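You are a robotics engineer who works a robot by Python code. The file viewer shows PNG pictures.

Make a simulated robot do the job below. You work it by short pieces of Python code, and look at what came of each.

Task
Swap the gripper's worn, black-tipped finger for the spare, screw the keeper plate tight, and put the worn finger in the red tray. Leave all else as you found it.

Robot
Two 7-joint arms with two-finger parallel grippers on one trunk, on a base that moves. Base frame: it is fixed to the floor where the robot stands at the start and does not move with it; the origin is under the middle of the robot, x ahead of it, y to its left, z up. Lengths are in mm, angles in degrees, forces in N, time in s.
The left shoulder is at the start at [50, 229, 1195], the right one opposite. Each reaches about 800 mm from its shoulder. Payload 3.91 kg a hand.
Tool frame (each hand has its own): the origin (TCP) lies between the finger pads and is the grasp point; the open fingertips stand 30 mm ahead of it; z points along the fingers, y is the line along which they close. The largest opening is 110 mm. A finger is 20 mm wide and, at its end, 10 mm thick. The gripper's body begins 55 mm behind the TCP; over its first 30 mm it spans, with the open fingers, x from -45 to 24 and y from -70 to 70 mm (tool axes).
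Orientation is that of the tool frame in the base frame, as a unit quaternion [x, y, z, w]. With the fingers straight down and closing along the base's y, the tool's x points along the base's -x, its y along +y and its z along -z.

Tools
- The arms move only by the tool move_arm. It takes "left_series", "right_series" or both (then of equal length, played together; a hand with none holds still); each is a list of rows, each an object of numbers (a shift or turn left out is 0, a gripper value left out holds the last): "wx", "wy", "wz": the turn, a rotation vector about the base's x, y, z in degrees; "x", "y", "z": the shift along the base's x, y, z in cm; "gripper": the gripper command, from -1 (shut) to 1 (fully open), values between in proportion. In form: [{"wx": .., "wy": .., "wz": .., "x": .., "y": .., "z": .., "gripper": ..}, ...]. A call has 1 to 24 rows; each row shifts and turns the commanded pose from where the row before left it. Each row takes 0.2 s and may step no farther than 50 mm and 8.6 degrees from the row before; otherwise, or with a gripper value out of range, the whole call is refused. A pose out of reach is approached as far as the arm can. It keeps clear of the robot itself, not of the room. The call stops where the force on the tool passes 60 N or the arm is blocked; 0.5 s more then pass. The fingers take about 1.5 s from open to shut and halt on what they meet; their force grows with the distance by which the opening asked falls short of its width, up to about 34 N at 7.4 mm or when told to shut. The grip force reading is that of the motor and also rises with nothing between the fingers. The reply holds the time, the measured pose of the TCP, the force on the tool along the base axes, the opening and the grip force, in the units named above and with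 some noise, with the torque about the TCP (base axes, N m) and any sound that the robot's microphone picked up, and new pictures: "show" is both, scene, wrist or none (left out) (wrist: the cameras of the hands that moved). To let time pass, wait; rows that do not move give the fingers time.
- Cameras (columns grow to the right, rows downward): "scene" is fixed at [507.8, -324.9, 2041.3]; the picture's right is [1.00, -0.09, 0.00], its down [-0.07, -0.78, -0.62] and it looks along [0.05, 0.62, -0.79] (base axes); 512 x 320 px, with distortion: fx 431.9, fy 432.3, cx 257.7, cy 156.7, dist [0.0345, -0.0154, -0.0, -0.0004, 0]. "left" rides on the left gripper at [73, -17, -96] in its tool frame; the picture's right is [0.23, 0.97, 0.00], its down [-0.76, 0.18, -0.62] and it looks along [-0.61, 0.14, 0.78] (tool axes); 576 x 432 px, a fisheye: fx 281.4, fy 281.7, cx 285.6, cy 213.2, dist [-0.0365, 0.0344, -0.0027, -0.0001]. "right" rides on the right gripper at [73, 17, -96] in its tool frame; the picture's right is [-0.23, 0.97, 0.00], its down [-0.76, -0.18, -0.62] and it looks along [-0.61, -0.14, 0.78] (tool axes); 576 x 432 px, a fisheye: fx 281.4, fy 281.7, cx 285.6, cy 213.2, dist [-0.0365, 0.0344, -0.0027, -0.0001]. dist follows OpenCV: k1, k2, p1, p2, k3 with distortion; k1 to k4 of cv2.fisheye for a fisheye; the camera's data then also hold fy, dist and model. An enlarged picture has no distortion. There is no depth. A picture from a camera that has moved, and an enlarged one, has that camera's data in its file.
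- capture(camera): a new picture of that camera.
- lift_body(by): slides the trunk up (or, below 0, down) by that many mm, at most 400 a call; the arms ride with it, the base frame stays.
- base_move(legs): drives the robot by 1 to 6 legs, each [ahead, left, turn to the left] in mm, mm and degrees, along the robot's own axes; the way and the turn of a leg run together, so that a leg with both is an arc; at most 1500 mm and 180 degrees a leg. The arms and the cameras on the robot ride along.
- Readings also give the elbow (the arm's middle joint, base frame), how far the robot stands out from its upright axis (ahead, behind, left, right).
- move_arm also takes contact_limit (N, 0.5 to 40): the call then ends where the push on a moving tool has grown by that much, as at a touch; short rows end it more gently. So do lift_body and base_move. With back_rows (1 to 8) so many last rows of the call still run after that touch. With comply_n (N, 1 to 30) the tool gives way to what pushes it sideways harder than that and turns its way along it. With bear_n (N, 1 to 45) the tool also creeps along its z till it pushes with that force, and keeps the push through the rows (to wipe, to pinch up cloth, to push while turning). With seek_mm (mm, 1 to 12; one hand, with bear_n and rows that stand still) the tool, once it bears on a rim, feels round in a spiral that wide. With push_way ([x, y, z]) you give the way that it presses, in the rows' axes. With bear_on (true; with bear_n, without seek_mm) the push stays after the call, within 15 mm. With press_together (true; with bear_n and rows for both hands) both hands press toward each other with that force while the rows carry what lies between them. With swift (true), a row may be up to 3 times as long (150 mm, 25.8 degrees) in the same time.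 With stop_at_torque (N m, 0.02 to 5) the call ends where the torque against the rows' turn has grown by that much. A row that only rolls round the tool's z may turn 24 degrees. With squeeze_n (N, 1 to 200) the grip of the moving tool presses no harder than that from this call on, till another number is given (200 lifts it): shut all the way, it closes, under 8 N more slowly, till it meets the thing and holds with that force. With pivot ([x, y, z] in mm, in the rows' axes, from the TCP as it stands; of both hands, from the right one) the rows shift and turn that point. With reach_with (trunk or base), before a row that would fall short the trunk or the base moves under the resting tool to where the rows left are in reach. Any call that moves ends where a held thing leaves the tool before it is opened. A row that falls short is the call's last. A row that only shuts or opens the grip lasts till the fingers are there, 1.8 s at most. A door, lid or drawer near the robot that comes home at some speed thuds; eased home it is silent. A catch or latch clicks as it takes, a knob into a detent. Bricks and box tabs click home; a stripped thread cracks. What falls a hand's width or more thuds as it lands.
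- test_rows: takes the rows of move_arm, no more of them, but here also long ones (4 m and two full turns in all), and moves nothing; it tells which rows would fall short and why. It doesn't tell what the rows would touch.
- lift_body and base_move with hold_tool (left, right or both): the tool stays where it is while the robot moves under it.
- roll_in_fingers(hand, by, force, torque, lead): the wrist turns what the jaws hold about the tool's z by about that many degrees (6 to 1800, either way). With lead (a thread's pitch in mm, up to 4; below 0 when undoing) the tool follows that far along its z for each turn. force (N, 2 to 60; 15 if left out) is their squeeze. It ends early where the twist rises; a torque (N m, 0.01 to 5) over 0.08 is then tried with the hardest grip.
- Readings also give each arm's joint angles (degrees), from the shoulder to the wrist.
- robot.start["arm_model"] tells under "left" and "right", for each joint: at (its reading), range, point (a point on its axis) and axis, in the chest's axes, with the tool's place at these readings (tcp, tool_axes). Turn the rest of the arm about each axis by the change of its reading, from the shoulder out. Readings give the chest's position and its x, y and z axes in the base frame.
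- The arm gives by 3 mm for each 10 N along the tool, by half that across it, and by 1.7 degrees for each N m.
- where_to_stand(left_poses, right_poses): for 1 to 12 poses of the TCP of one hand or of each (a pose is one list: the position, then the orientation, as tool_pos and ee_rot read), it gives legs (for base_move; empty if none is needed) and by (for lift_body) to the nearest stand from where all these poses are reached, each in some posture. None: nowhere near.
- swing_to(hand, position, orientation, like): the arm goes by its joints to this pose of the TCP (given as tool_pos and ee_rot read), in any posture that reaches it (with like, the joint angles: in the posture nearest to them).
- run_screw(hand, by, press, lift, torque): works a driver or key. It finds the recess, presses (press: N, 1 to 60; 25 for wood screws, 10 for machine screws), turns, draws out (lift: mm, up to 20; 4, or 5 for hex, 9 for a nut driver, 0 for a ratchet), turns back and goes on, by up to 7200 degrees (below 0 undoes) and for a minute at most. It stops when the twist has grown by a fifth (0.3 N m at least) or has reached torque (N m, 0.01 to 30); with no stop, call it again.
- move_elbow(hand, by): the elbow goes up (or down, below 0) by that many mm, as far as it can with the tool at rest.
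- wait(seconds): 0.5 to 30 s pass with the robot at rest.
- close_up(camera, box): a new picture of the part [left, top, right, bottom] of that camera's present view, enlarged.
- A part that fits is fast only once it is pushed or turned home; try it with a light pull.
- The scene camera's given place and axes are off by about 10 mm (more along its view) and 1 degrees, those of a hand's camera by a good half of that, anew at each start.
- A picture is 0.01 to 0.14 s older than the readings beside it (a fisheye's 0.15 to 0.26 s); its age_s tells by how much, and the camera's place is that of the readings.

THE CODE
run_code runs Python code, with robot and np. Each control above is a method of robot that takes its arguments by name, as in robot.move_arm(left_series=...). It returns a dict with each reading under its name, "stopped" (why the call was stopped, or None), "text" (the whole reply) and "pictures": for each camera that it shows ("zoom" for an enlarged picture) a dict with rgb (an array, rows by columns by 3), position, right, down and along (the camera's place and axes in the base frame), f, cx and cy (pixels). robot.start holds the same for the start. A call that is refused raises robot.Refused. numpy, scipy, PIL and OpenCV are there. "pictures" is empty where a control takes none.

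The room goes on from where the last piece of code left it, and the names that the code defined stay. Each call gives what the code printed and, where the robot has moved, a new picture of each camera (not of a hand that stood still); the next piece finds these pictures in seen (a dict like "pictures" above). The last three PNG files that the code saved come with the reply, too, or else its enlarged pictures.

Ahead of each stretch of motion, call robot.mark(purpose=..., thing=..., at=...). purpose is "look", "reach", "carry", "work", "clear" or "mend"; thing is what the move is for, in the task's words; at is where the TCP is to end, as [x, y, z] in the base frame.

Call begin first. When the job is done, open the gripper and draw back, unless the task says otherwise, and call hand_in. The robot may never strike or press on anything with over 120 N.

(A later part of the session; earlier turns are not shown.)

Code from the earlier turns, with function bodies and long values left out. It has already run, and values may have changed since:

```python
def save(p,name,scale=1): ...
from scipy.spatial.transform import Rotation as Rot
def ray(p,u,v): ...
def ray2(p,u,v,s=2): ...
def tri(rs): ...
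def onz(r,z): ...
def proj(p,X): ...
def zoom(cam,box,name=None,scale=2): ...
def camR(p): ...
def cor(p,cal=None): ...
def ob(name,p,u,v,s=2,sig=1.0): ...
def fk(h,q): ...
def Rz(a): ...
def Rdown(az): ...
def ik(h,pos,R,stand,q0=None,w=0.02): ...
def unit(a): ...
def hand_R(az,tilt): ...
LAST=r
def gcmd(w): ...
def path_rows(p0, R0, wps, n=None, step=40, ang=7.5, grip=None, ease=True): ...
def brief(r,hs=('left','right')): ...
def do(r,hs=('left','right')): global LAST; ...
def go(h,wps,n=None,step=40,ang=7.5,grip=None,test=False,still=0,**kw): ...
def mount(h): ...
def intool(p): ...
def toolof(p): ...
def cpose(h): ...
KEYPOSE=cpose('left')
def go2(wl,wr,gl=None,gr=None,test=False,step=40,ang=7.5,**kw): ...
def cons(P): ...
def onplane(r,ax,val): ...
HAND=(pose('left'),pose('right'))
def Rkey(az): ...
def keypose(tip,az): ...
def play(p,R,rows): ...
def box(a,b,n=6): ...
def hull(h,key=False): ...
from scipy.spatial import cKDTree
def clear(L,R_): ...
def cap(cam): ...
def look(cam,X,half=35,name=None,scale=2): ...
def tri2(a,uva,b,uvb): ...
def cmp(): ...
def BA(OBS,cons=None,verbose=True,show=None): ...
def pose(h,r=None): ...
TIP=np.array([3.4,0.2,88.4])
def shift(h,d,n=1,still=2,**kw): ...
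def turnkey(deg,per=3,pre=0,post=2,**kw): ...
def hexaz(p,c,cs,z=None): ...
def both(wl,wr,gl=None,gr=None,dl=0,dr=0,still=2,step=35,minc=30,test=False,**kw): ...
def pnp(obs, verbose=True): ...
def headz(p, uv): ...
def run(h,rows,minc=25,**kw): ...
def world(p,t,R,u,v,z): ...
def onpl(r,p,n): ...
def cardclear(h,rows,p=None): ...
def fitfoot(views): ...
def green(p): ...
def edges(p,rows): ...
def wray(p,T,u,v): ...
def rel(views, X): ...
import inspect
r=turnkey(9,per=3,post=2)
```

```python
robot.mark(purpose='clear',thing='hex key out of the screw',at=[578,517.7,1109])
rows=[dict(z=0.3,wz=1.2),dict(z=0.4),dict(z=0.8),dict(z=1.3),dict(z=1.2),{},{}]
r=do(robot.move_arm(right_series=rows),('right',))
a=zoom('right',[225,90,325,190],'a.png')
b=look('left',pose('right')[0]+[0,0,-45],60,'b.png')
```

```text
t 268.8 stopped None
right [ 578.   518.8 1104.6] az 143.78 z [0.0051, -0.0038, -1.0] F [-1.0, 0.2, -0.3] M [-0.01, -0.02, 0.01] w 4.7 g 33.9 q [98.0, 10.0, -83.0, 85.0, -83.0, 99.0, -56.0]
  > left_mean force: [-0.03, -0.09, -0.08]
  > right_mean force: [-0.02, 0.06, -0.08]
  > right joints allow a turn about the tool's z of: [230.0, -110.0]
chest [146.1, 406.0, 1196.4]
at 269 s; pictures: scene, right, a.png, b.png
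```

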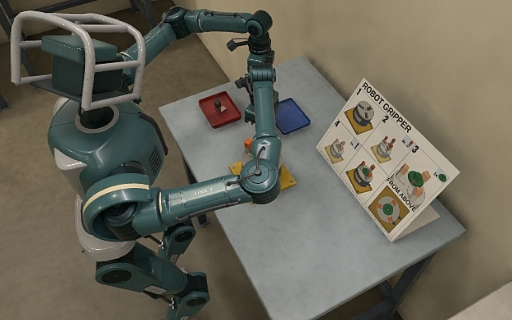

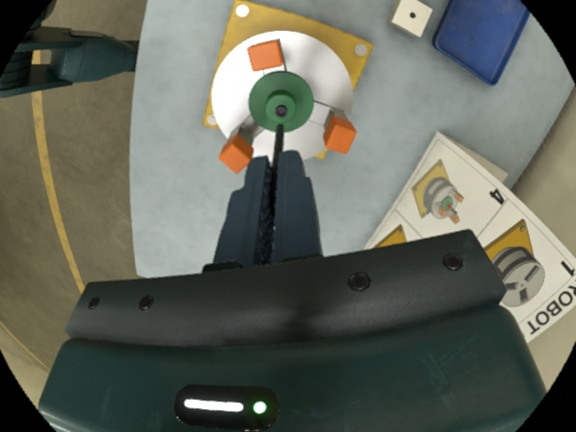

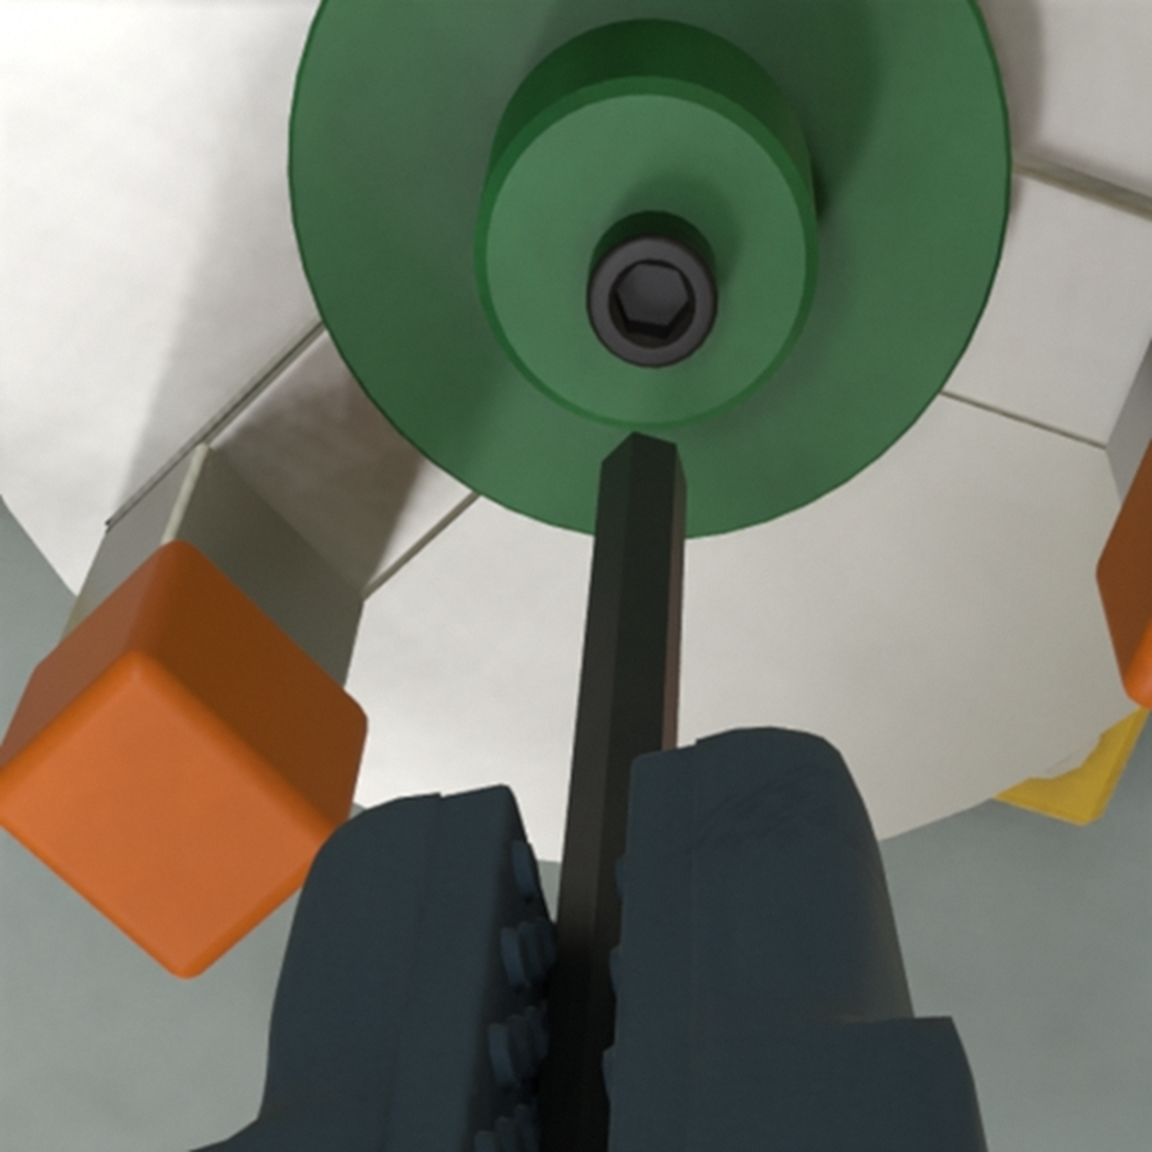

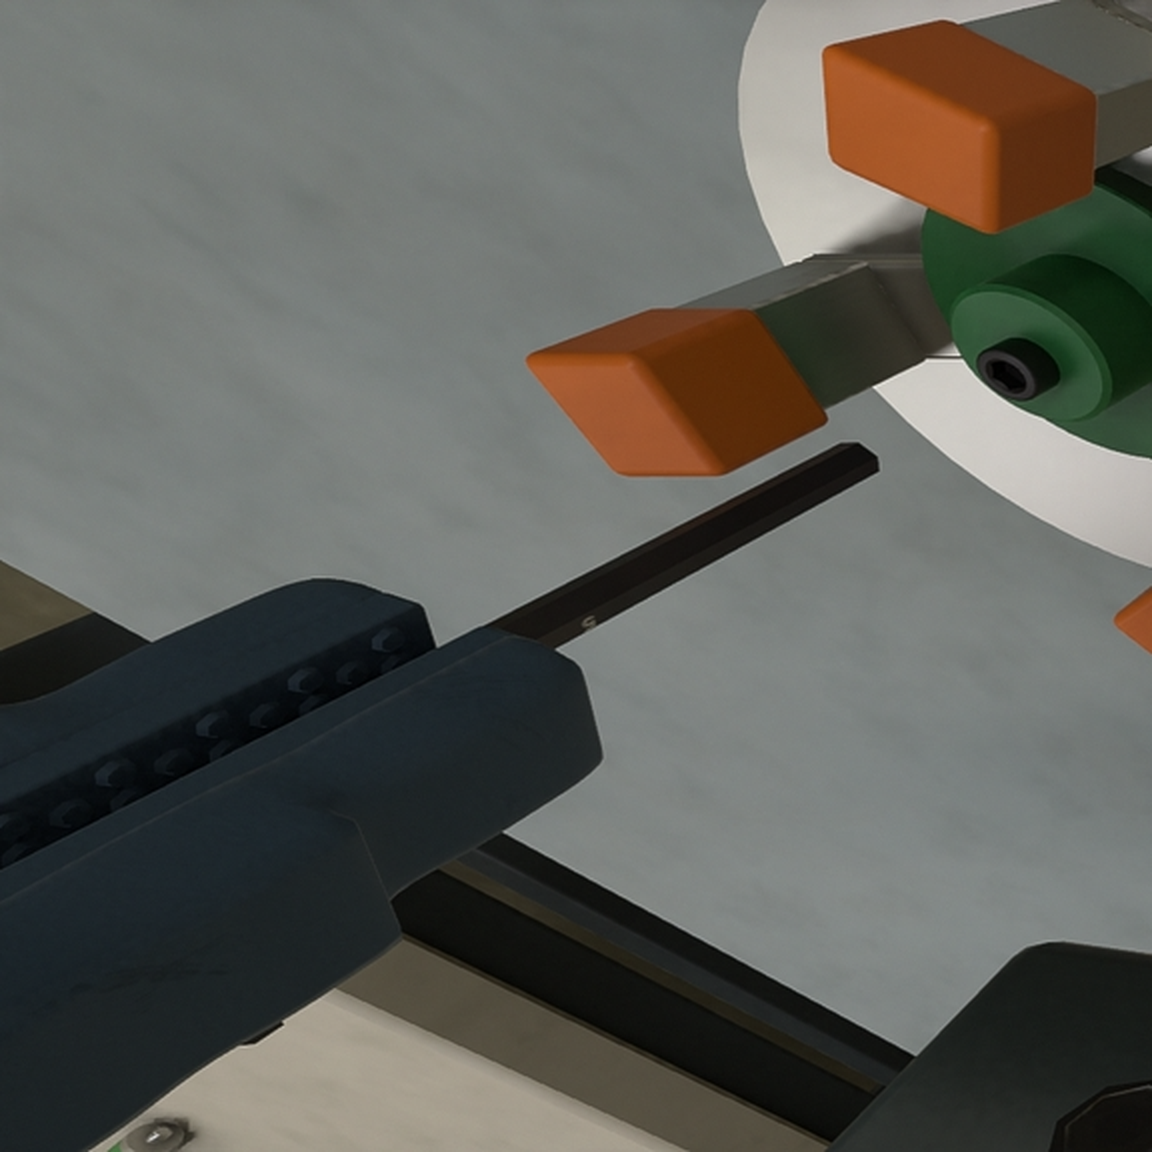

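```python
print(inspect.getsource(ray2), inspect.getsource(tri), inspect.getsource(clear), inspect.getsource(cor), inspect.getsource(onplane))
X=tri2(a,(644,472),b,(862,460)); print(X)
pr,Rr=cpose('right'); pl,Rl=cpose('left')
X0=X[0] if isinstance(X,tuple) else X
print(Rr.T@(X0-pr))
print(proj(cor(a),np.array([pr+Rr@TIP,pr+Rr@[4,0,30.]]))*2, proj(cor(b),np.array([pr+Rr@TIP,pr+Rr@[4,0,35.]]))*2)
(pL,RL),(pR,RR)=HAND
print(RL.T@(pR+RR@TIP-pL), RL.T@(pR+RR@[4,0,-4.]-pL))
RL0,RR0=hand_R(255,45); print(RL0,RR0)
```

```text
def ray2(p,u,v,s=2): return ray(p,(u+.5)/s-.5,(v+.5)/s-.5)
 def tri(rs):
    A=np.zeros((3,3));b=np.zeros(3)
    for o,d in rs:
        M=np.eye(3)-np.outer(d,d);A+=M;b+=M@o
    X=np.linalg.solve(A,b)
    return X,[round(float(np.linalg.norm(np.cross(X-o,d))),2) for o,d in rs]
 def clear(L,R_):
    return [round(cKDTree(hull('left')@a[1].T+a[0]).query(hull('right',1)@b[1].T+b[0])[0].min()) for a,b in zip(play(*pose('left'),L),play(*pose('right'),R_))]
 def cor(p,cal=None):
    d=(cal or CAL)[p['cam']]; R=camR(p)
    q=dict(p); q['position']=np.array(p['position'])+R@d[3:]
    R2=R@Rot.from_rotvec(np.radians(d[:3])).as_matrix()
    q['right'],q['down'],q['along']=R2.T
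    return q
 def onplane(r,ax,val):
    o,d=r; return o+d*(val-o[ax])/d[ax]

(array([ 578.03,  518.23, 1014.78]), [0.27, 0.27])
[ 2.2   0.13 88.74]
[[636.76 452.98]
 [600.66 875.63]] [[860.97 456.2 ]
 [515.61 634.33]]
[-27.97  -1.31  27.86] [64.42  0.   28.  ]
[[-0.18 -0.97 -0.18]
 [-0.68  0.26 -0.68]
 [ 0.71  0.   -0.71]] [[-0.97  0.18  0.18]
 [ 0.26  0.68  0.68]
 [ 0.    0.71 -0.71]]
at 269 s; pictures: none, as the robot has not moved
```

```python
RL,RR=hand_R(255,45)
pR=np.array([488,570,1100.])
Kmid=np.array([2.8,0.1,60.5])   # point of the key that the left takes
pL=pR+RR@Kmid-RL@[0,0,27.5]; print(pL)
pr,Rr=pose('right')
Rm=Rot.from_rotvec(Rot.from_matrix(RR@Rr.T).as_rotvec()*0.4).as_matrix()@Rr
wr=[(pr*0.6+pR*0.4+[0,0,10],Rm),(pR,RR)]
wl=[(pL-RL[:,2]*35,RL)]
both(wl,wr,test=True)
print([np.round(p+R@TIP) for p,R in play(pr,Rr,path_rows(pr,Rr,wr,step=35))])
```

```text
[ 501.42  630.9  1076.74]
16 [57, 57, 55, 60, 66, 66, 60, 54, 48, 43, 37, 31, 26, 21, 21, 21] every row is in reach
[array([ 567.,  537., 1020.]), array([ 557.,  553., 1024.]), array([ 547.,  570., 1029.]), array([ 537.,  586., 1030.]), array([ 525.,  601., 1031.]), array([ 514.,  617., 1034.]), array([ 501.,  631., 1038.])]
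at 269 s; pictures: scene
```

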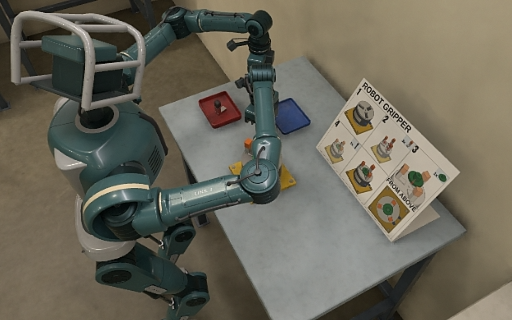

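```python
def near(pl,Rl,pr,Rr):
    A=hull('left'); B=hull('right',1); d,i=cKDTree(A@Rl.T+pl).query(B@Rr.T+pr); j=d.argmin(); return round(d[j]),A[i[j]],B[j]
for s in (60,45,35,20,10,0): print(s,near(pL-RL[:,2]*s,RL,pR,RR))
```

```text
60 (34, array([10.,  6., 30.]), array([10., 30., 30.]))
45 (24, array([10.,  6., 30.]), array([10., 30., 30.]))
35 (21, array([10.,  6., 30.]), array([10., 30., 30.]))
20 (18, array([ 6.,  6., 30.]), array([ 5. ,  0. , 53.6]))
10 (9, array([ 6.,  6., 30.]), array([ 5. ,  0. , 53.6]))
0 (5, array([ 6.,  6., 30.]), array([ 5. ,  0. , 53.6]))
at 269 s; pictures: none, as the robot has not moved
```

```python
robot.mark(purpose='carry',thing='hex key, over to the left hand',at=pR.tolist())
L=path_rows(*pose('left'),wl,step=35,grip=24); R_=path_rows(pr,Rr,wr,n=10,step=35)
n=len(L)+2; L+=[{}]*(n-len(L)); R_+=[{}]*(n-len(R_))
c=clear(L,R_); t=robot.test_rows(left_series=L,right_series=R_)['text']; print(c,t)
assert min(c)>=20 and 'every row' in t
r=do(robot.move_arm(left_series=L,right_series=R_))
pr,Rr=cpose('right'); pl,Rl=cpose('left')
print(Rl.T@(pr+Rr@Kmid-pl), Rl.T@(pr+Rr@[2.2,0.1,88.7]-pl))
a=look('right',pr+Rr@Kmid,55,'a.png'); b=look('left',pr+Rr@Kmid,80,'b.png')
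```

```text
[57, 56, 53, 50, 55, 60, 63, 54, 46, 43, 37, 31, 26, 21, 21, 21] every row is in reach
t 272.1 stopped None
left [ 507.5  654.  1102. ] az 255.63 z [-0.1849, -0.6824, -0.7072] F [1.2, -0.6, -0.6] M [0.0, 0.02, 0.02] w 23.6 g 0.0 q [92.0, 57.0, -85.0, 100.0, 135.0, -83.0, 106.0]
right [ 488.3  568.9 1100.8] az 165.10 z [0.1808, 0.6829, -0.7078] F [-0.2, 0.3, 0.4] M [0.02, 0.01, -0.01] w 4.7 g 34.2 q [87.0, 22.0, -79.0, 123.0, -116.0, 64.0, -48.0]
  > left_mean force: [0.16, -0.13, -0.34]
  > right_mean force: [0.05, -0.18, -0.04]
  > left joints allow a turn about the tool's z of: [290.0, -70.0]
  > right joints allow a turn about the tool's z of: [270.0, -210.0]
chest [146.6, 406.3, 1194.6]
[ 0.77 -3.4  63.54] [-27.43  -4.17  63.64]
at 272 s; pictures: scene, right, left, a.png, b.png
```

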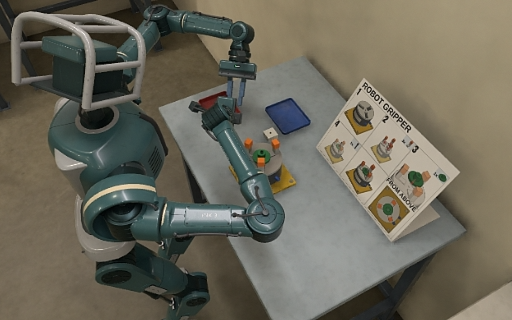

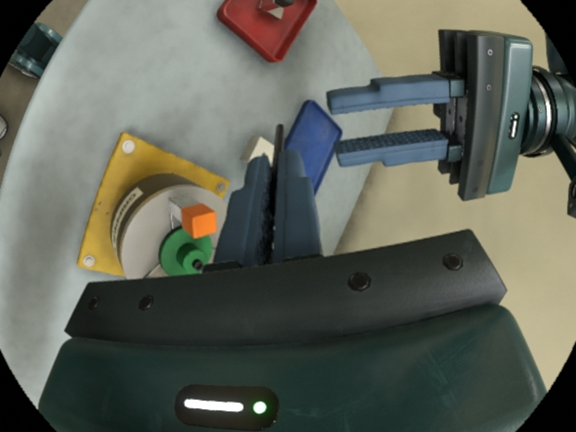

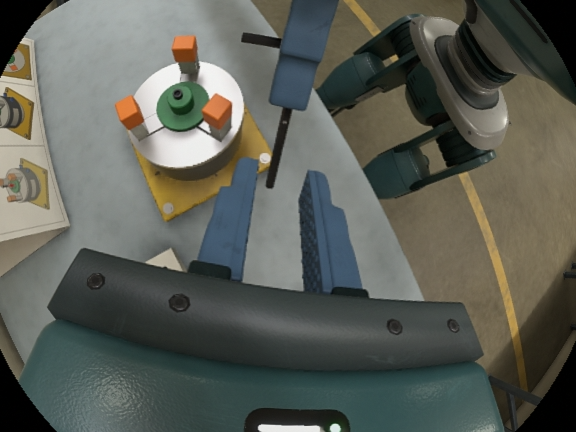

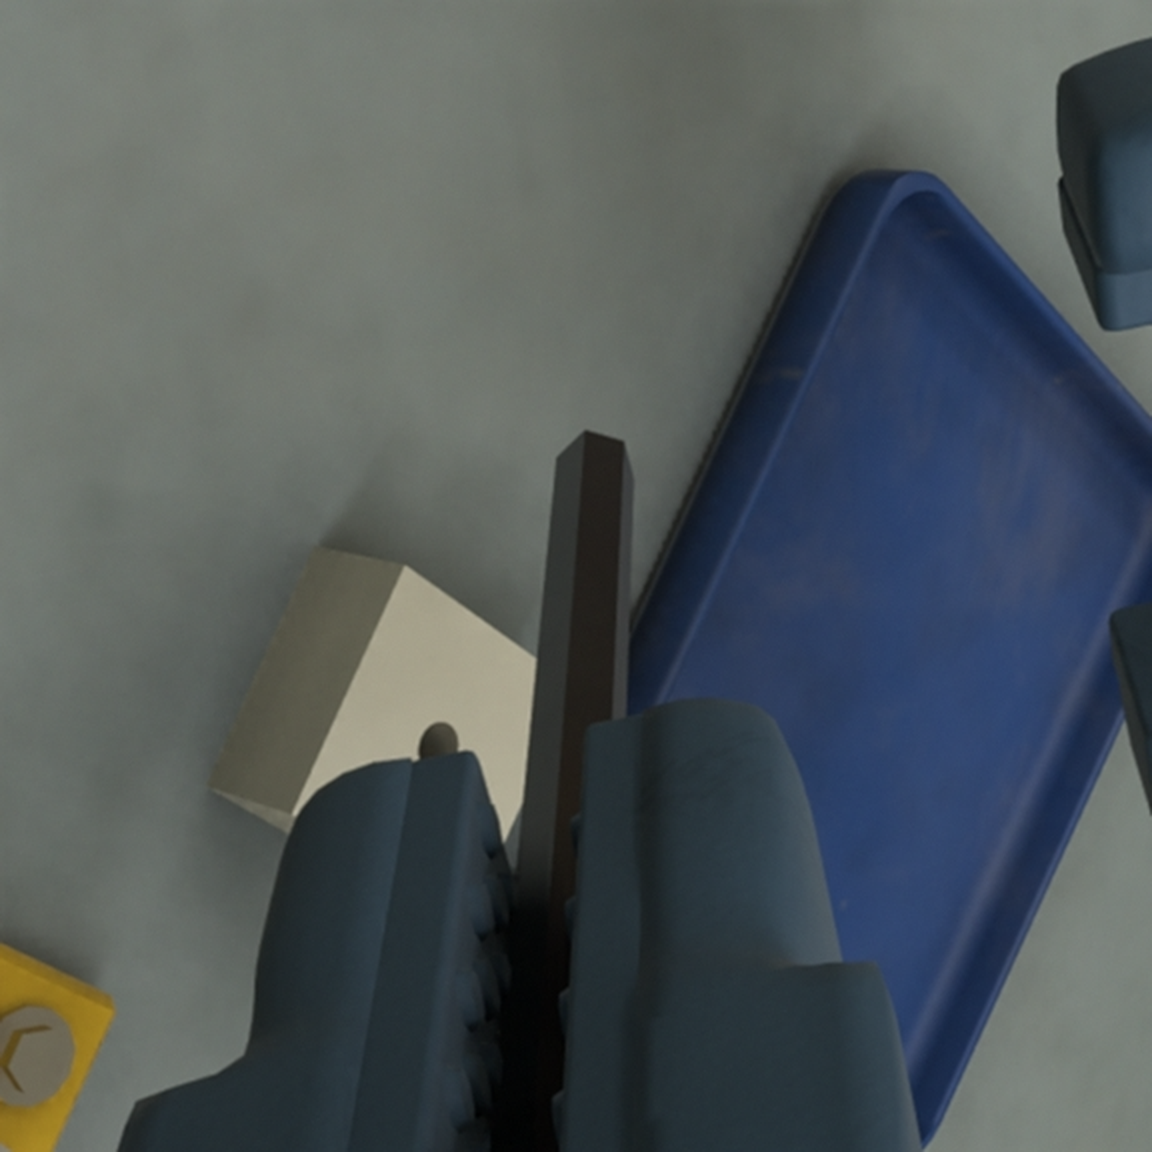

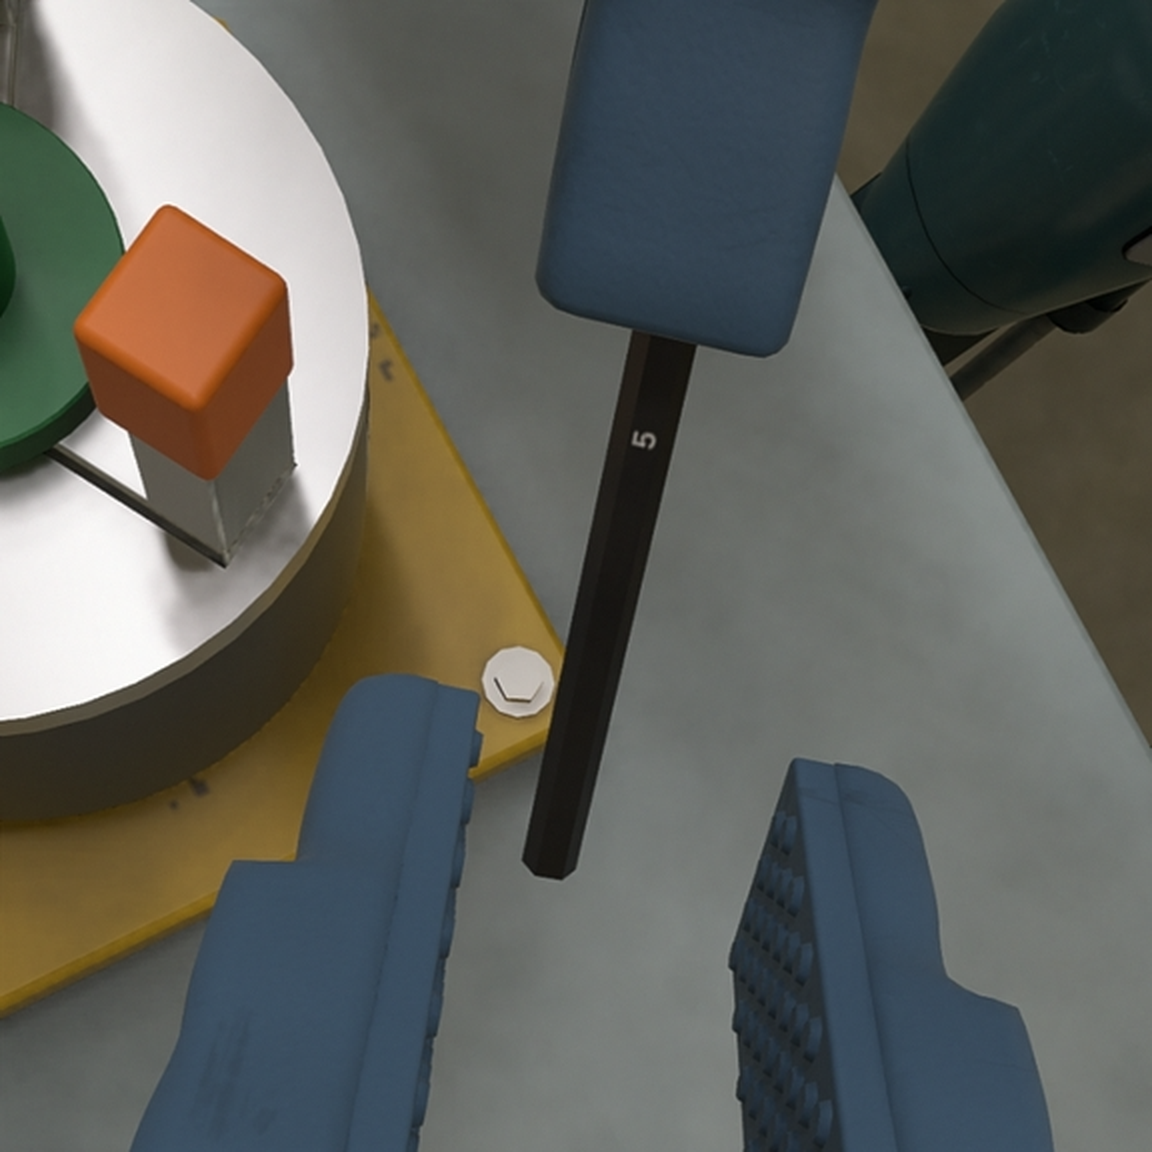

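```python
X,e=tri2(a,(595,468),b,(549,862)); print(X,e,Rl.T@(X-pl),Rr.T@(X-pr))
bt=cor(intool(b))
for uv in [(549,862),(665,338)]:
    print(onplane(ray2(bt,*uv),2,63.6))
# fingertips' inner corners (x=+10 face)
for uv in [(478,692),(793,760)]:
    print('tip',onplane(ray2(bt,*uv),0,9))
c=zoom('right',[310,70,420,180],'c.png')
p=cap('left'); pt=cor(intool(p))
print('short end',onplane(ray(pt,242,37),2,63.6))
```

```text
[ 501.75  629.6  1038.86] [0.79, 0.79] [-25.07  -2.76  63.05] [ 3.6   0.68 86.33]
[-25.85  -2.    63.6 ]
[29.37 -2.39 63.6 ]
tip [  9.   -12.94  31.51]
tip [ 9.   12.82 30.97]
short end [ 65.75 -36.08  63.6 ]
at 272 s; pictures: c.png
```

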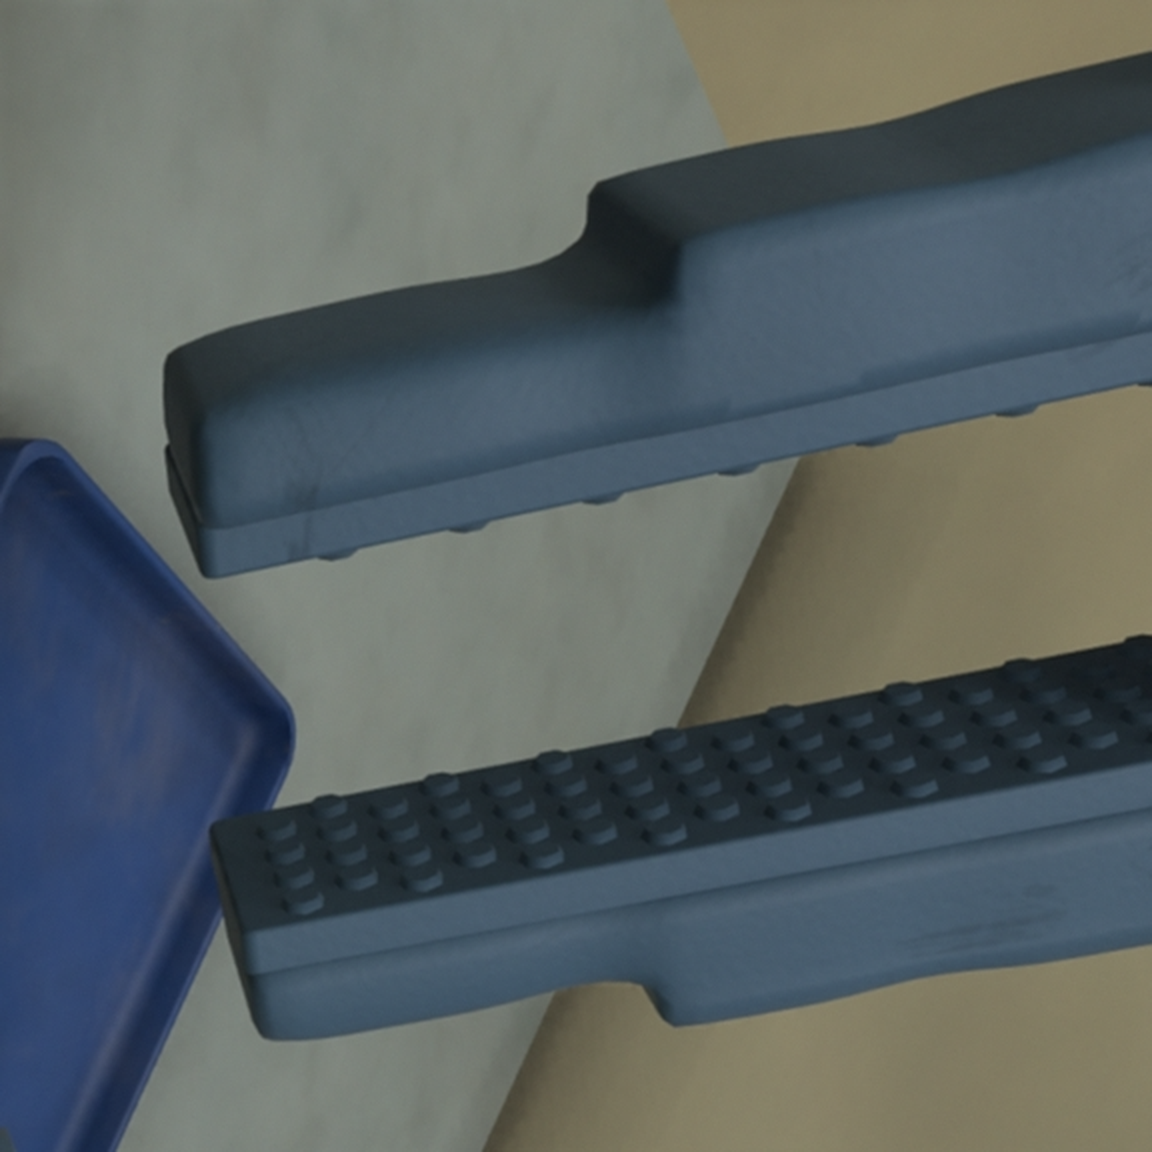

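```python
d=Rl@np.array([2,-2.3,37.5])
robot.mark(purpose='reach',thing='hex key',at=(pose('left')[0]+d).tolist())
r=shift('left',d,n=3,still=2)
pr,Rr=cpose('right'); pl,Rl=cpose('left')
print(Rl.T@(pr+Rr@Kmid-pl))
a=look('right',pr+Rr@Kmid,55,'a.png'); b=look('left',pr+Rr@Kmid,80,'b.png')
```

```text
t 273.2 stopped None
left [ 501.2  627.3 1075.4] az 255.26 z [-0.1881, -0.6805, -0.7082] F [-0.8, 0.9, -0.7] M [-0.01, -0.03, 0.02] w 23.6 g 0.0 q [89.0, 55.0, -86.0, 104.0, 132.0, -78.0, 108.0]
  > left_mean force: [-0.06, -0.27, -0.25]
  > right_mean force: [0.08, 0.04, 0.07]
  > left joints allow a turn about the tool's z of: [290.0, -70.0]
chest [146.5, 406.4, 1194.6]
[-1.62  0.52 25.47]
at 273 s; pictures: scene, left, a.png, b.png
```

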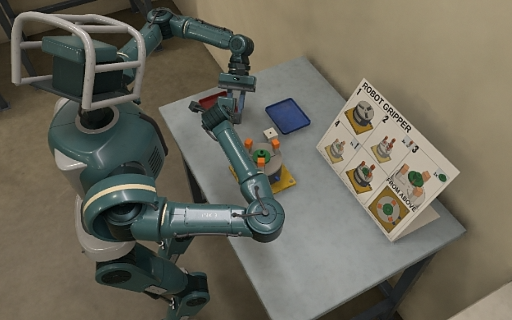

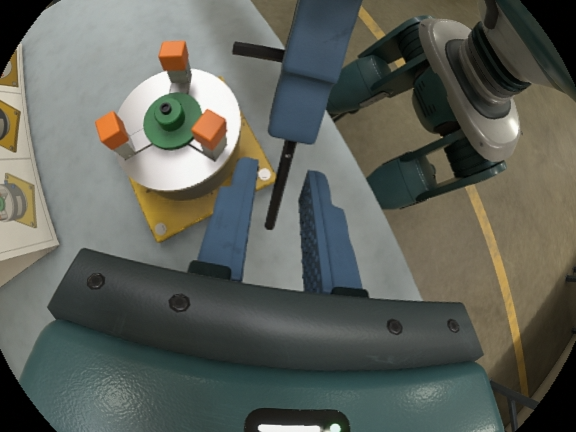

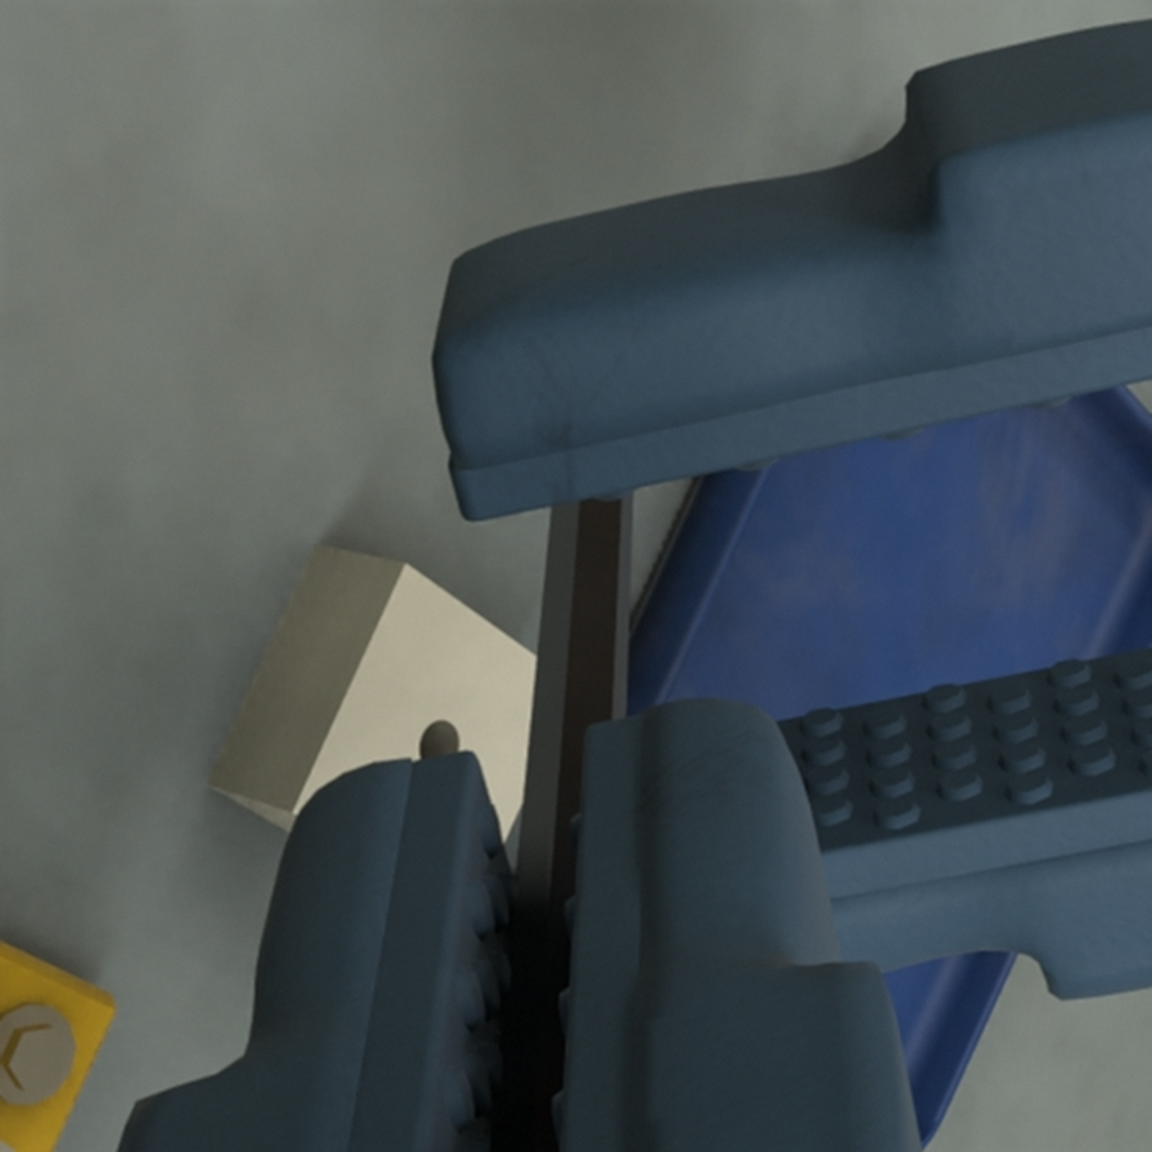

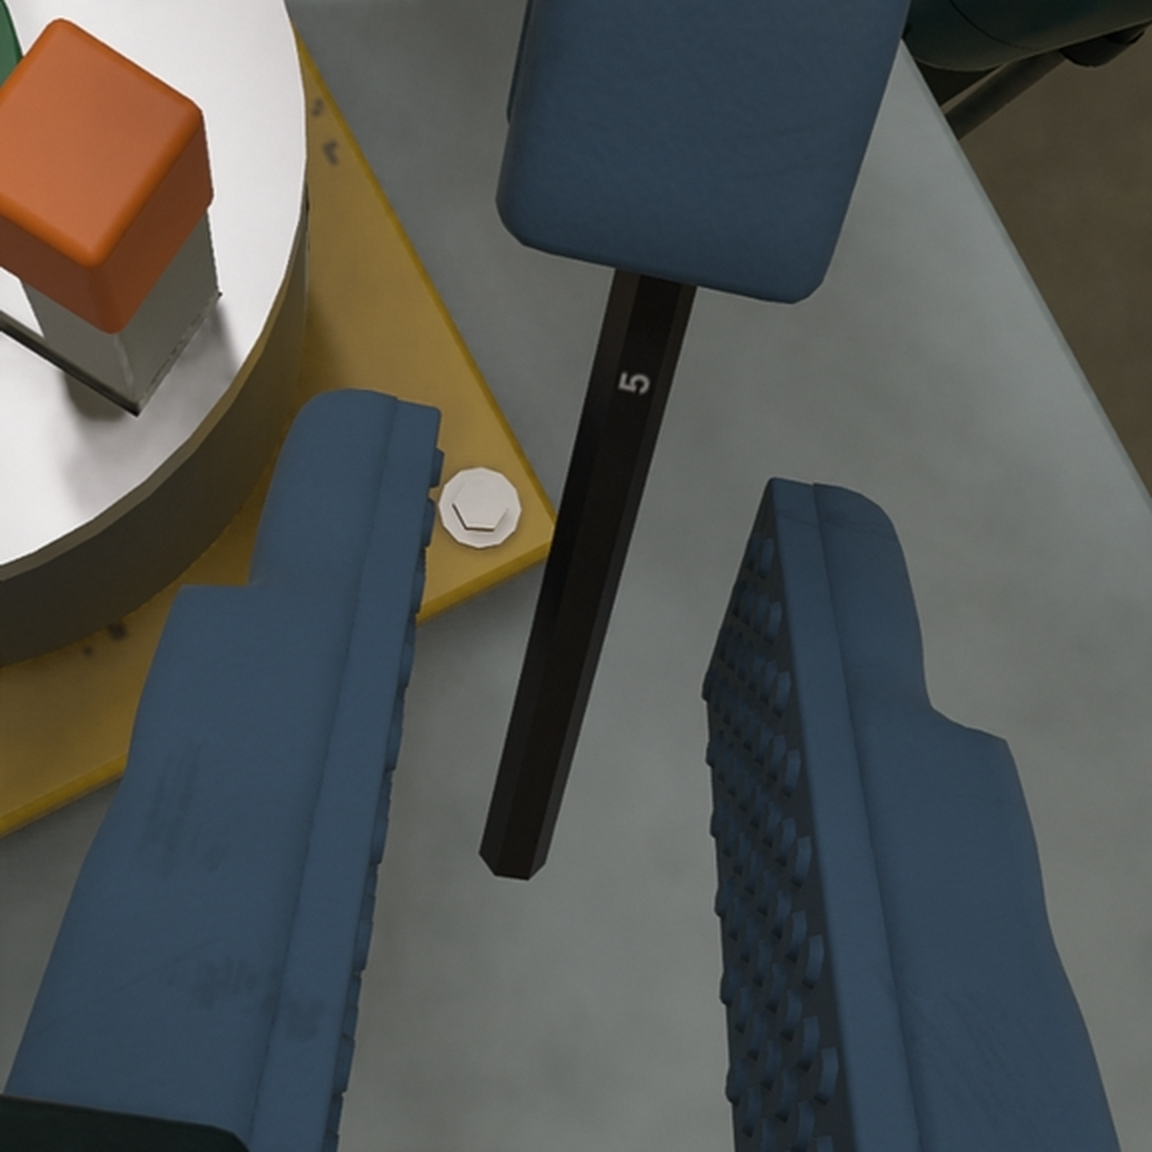

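```python
r=do(robot.move_arm(left_series=[dict(gripper=-1),{},{}],squeeze_n=25))
```

```text
t 274.8 stopped None
left [ 501.3  627.4 1075.2] az 255.59 z [-0.1864, -0.6807, -0.7084] F [-0.3, -0.1, -1.2] M [0.01, 0.01, 0.04] w 5.0 g 20.9 q [89.0, 55.0, -86.0, 104.0, 133.0, -78.0, 108.0]
right [ 488.2  569.  1100.7] az 164.95 z [0.1833, 0.6823, -0.7077] F [-0.8, 0.4, -1.0] M [-0.02, -0.01, -0.02] w 4.7 g 33.9 q [87.0, 22.0, -79.0, 123.0, -116.0, 65.0, -48.0]
  > left_mean force: [0.24, -0.13, 0.11]
  > right_mean force: [0.03, 0.21, -0.34]
  > left joints allow a turn about the tool's z of: [290.0, -70.0]
chest [146.6, 406.4, 1194.6]
at 275 s; pictures: scene, left
```

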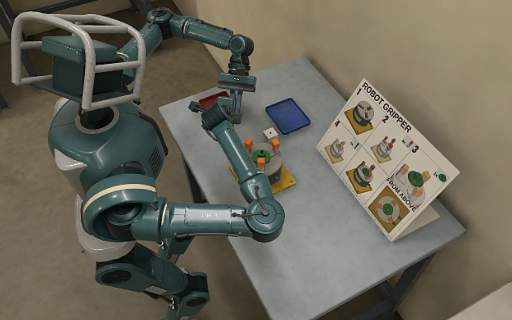

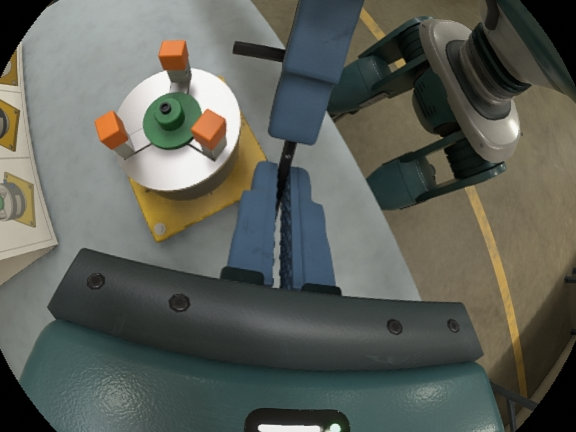

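```python
pr,Rr=pose('right')
p1=pr-Rr[:,2]*55; p2=np.array([480,420,1160.])
robot.mark(purpose='clear',thing='hex key',at=p2.tolist())
rows=[dict(gripper=gcmd(36))]+path_rows(pr,Rr,[(p1,Rr)],n=3)+path_rows(p1,Rr,[(p2,Rr)],n=4,grip=70)+[{}]
r=run('right',rows,minc=0)
b=zoom('left',[200,20,360,240],'b.png')
print(LAST['left_gripper_width'],LAST['left_grasp_force'])
```

```text
9 7 every row is in reach
t 277.4 stopped None
right [ 479.6  418.1 1159.2] az 165.06 z [0.1827, 0.6839, -0.7063] F [-1.0, -1.5, -0.5] M [0.02, 0.02, 0.03] w 70.6 g 0.2 q [90.0, 53.0, -64.0, 140.0, -91.0, 66.0, -61.0]
  > right joints allow a turn about the tool's z of: [230.0, -110.0]
chest [146.2, 405.0, 1196.5]
5.0 21.5
at 277 s; pictures: scene, right, b.png
```

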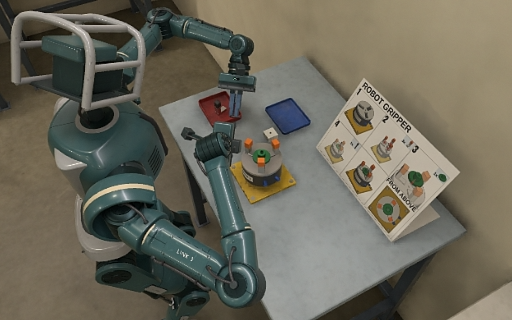

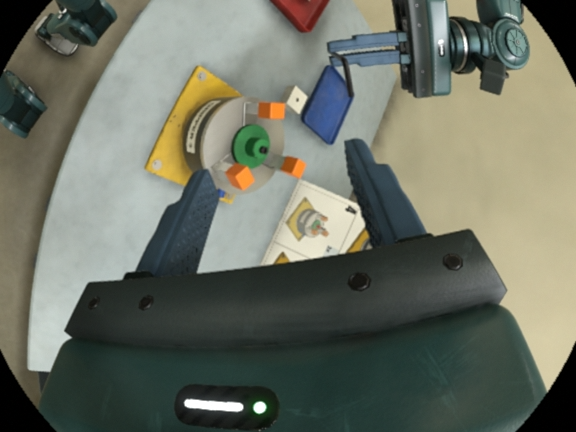

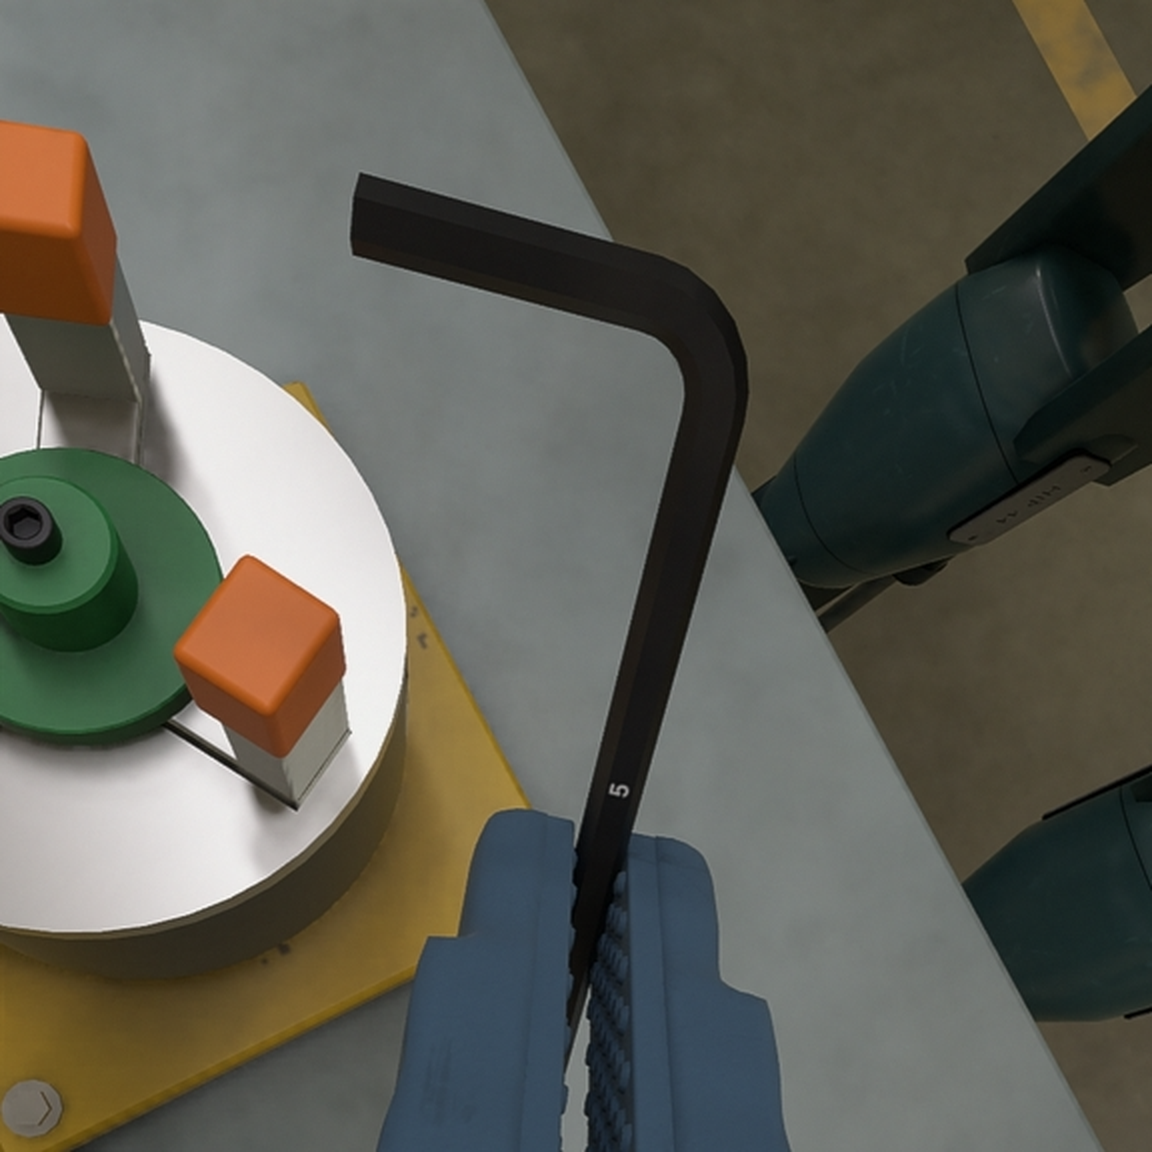

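```python
bt=cor(intool(b))
print([onplane(ray2(bt,*uv),2,25.5) for uv in [(355,215),(735,305),(612,810)]])
pk,Rk=np.array([384.3,697.8,880.]),Rdown(129.4)
pl,Rl=pose('left')
Rm=Rot.from_rotvec(Rot.from_matrix(Rk@Rl.T).as_rotvec()*0.75).as_matrix()@Rl
rows=path_rows(pl,Rl,[(np.array([400,690,985.]),Rm),(pk+[0,0,14],Rk)],step=30)+[{},{}]
KP=np.array([[-28,0,25.5],[65,0,25.5],[65,-33,25.5]])
for p,R in play(pl,Rl,rows):
    H=np.vstack([hull('left'),KP])@R.T+p
    dw=np.hypot(np.maximum(np.hypot(H[:,0]-577,H[:,1]-519)-80,0),np.maximum(H[:,2]-1005,0)).min()
    df=np.hypot(np.maximum(np.hypot(H[:,0]-439,H[:,1]-821)-35,0),np.maximum(H[:,2]-925,0)).min()
    print(np.round(p),round(dw),round(df),round(H[:,2].min()))
robot.mark(purpose='carry',thing='hex key, back to its place on the table',at=pk.tolist())
print(robot.test_rows(left_series=rows)['text'])
```

```text
[array([ 63.2 , -33.16,  25.5 ]), array([64.11, -0.42, 25.5 ]), array([14.42,  0.16, 25.5 ])]
[ 496.  632. 1069.] 45 163 1031
[ 488.  636. 1062.] 45 159 1025
[ 480.  641. 1056.] 48 156 1018
[ 473.  646. 1049.] 52 147 1012
[ 465.  650. 1042.] 59 139 1006
[ 457.  655. 1036.] 67 132 999
[ 450.  660. 1029.] 77 126 992
[ 442.  664. 1022.] 82 119 985
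[ 434.  669. 1015.] 82 110 978
[ 427.  674. 1009.] 85 102 971
[ 419.  678. 1002.] 91 95 964
[411. 683. 995.] 91 89 958
[404. 688. 988.] 92 84 952
[398. 691. 975.] 91 77 939
[395. 693. 955.] 90 72 920
[391. 694. 934.] 95 63 901
[388. 696. 914.] 102 46 883
[384. 698. 894.] 106 33 864
[384. 698. 894.] 106 33 864
[384. 698. 894.] 106 33 864
every row is in reach
at 277 s; pictures: scene
```

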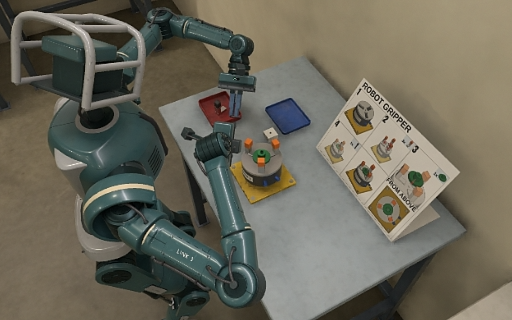

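```python
r=run('left',rows)
print(cpose('left')[0])
```

```text
20 123 every row is in reach
t 281.9 stopped None
left [382.2 698.5 894.9] az 129.43 z [-0.0017, -0.0036, -1.0] F [0.7, -0.7, 0.0] M [-0.01, -0.02, -0.05] w 5.0 g 21.1 q [70.0, 67.0, -95.0, 136.0, 68.0, -79.0, 8.0]
  > left_mean force: [0.38, -0.11, 0.07]
  > right_mean force: [0.05, 0.12, 0.4]
  > left joints allow a turn about the tool's z of: [180.0, -160.0]
chest [146.2, 406.1, 1197.1]
[382.48 699.3  895.12]
at 282 s; pictures: scene, left
```

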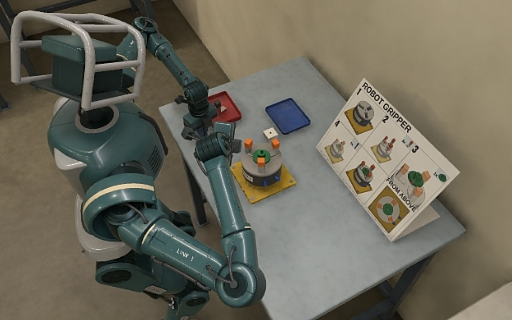

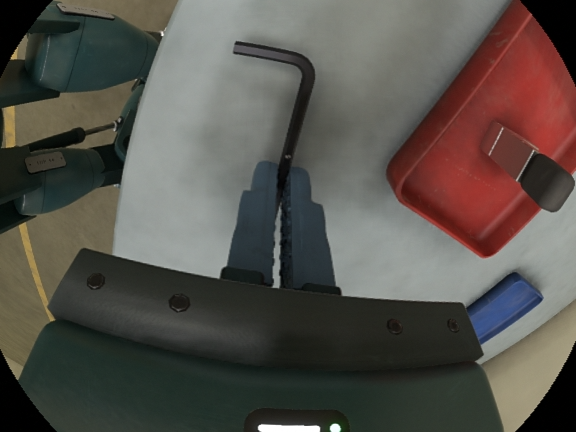

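```python
rows=[dict(x=0.08,y=-0.06,z=-0.5),dict(x=0.08,y=-0.06,z=-0.5),dict(z=-0.2)]+[dict(z=-0.1)]*4
r=do(robot.move_arm(left_series=rows,contact_limit=3),('left',))
print(cpose('left')[0])
b=zoom('left',[200,20,360,240],'b.png')
```

```text
t 283.9 stopped stopped in row 7 (left hand): the force on the tool changed by as much as was asked; the commanded pose now lies on the row's line, as far along as the tool got
left [385.2 698.4 878.1] az 129.43 z [-0.0017, -0.0036, -1.0] F [-0.5, 1.1, 0.1] M [0.01, 0.02, -0.02] w 5.0 g 21.3 q [70.0, 66.0, -98.0, 134.0, 66.0, -77.0, 8.0]
  > left joints allow a turn about the tool's z of: [180.0, -170.0]
chest [146.1, 406.1, 1197.1]
[384.15 697.55 879.11]
at 284 s; pictures: scene, left, b.png
```

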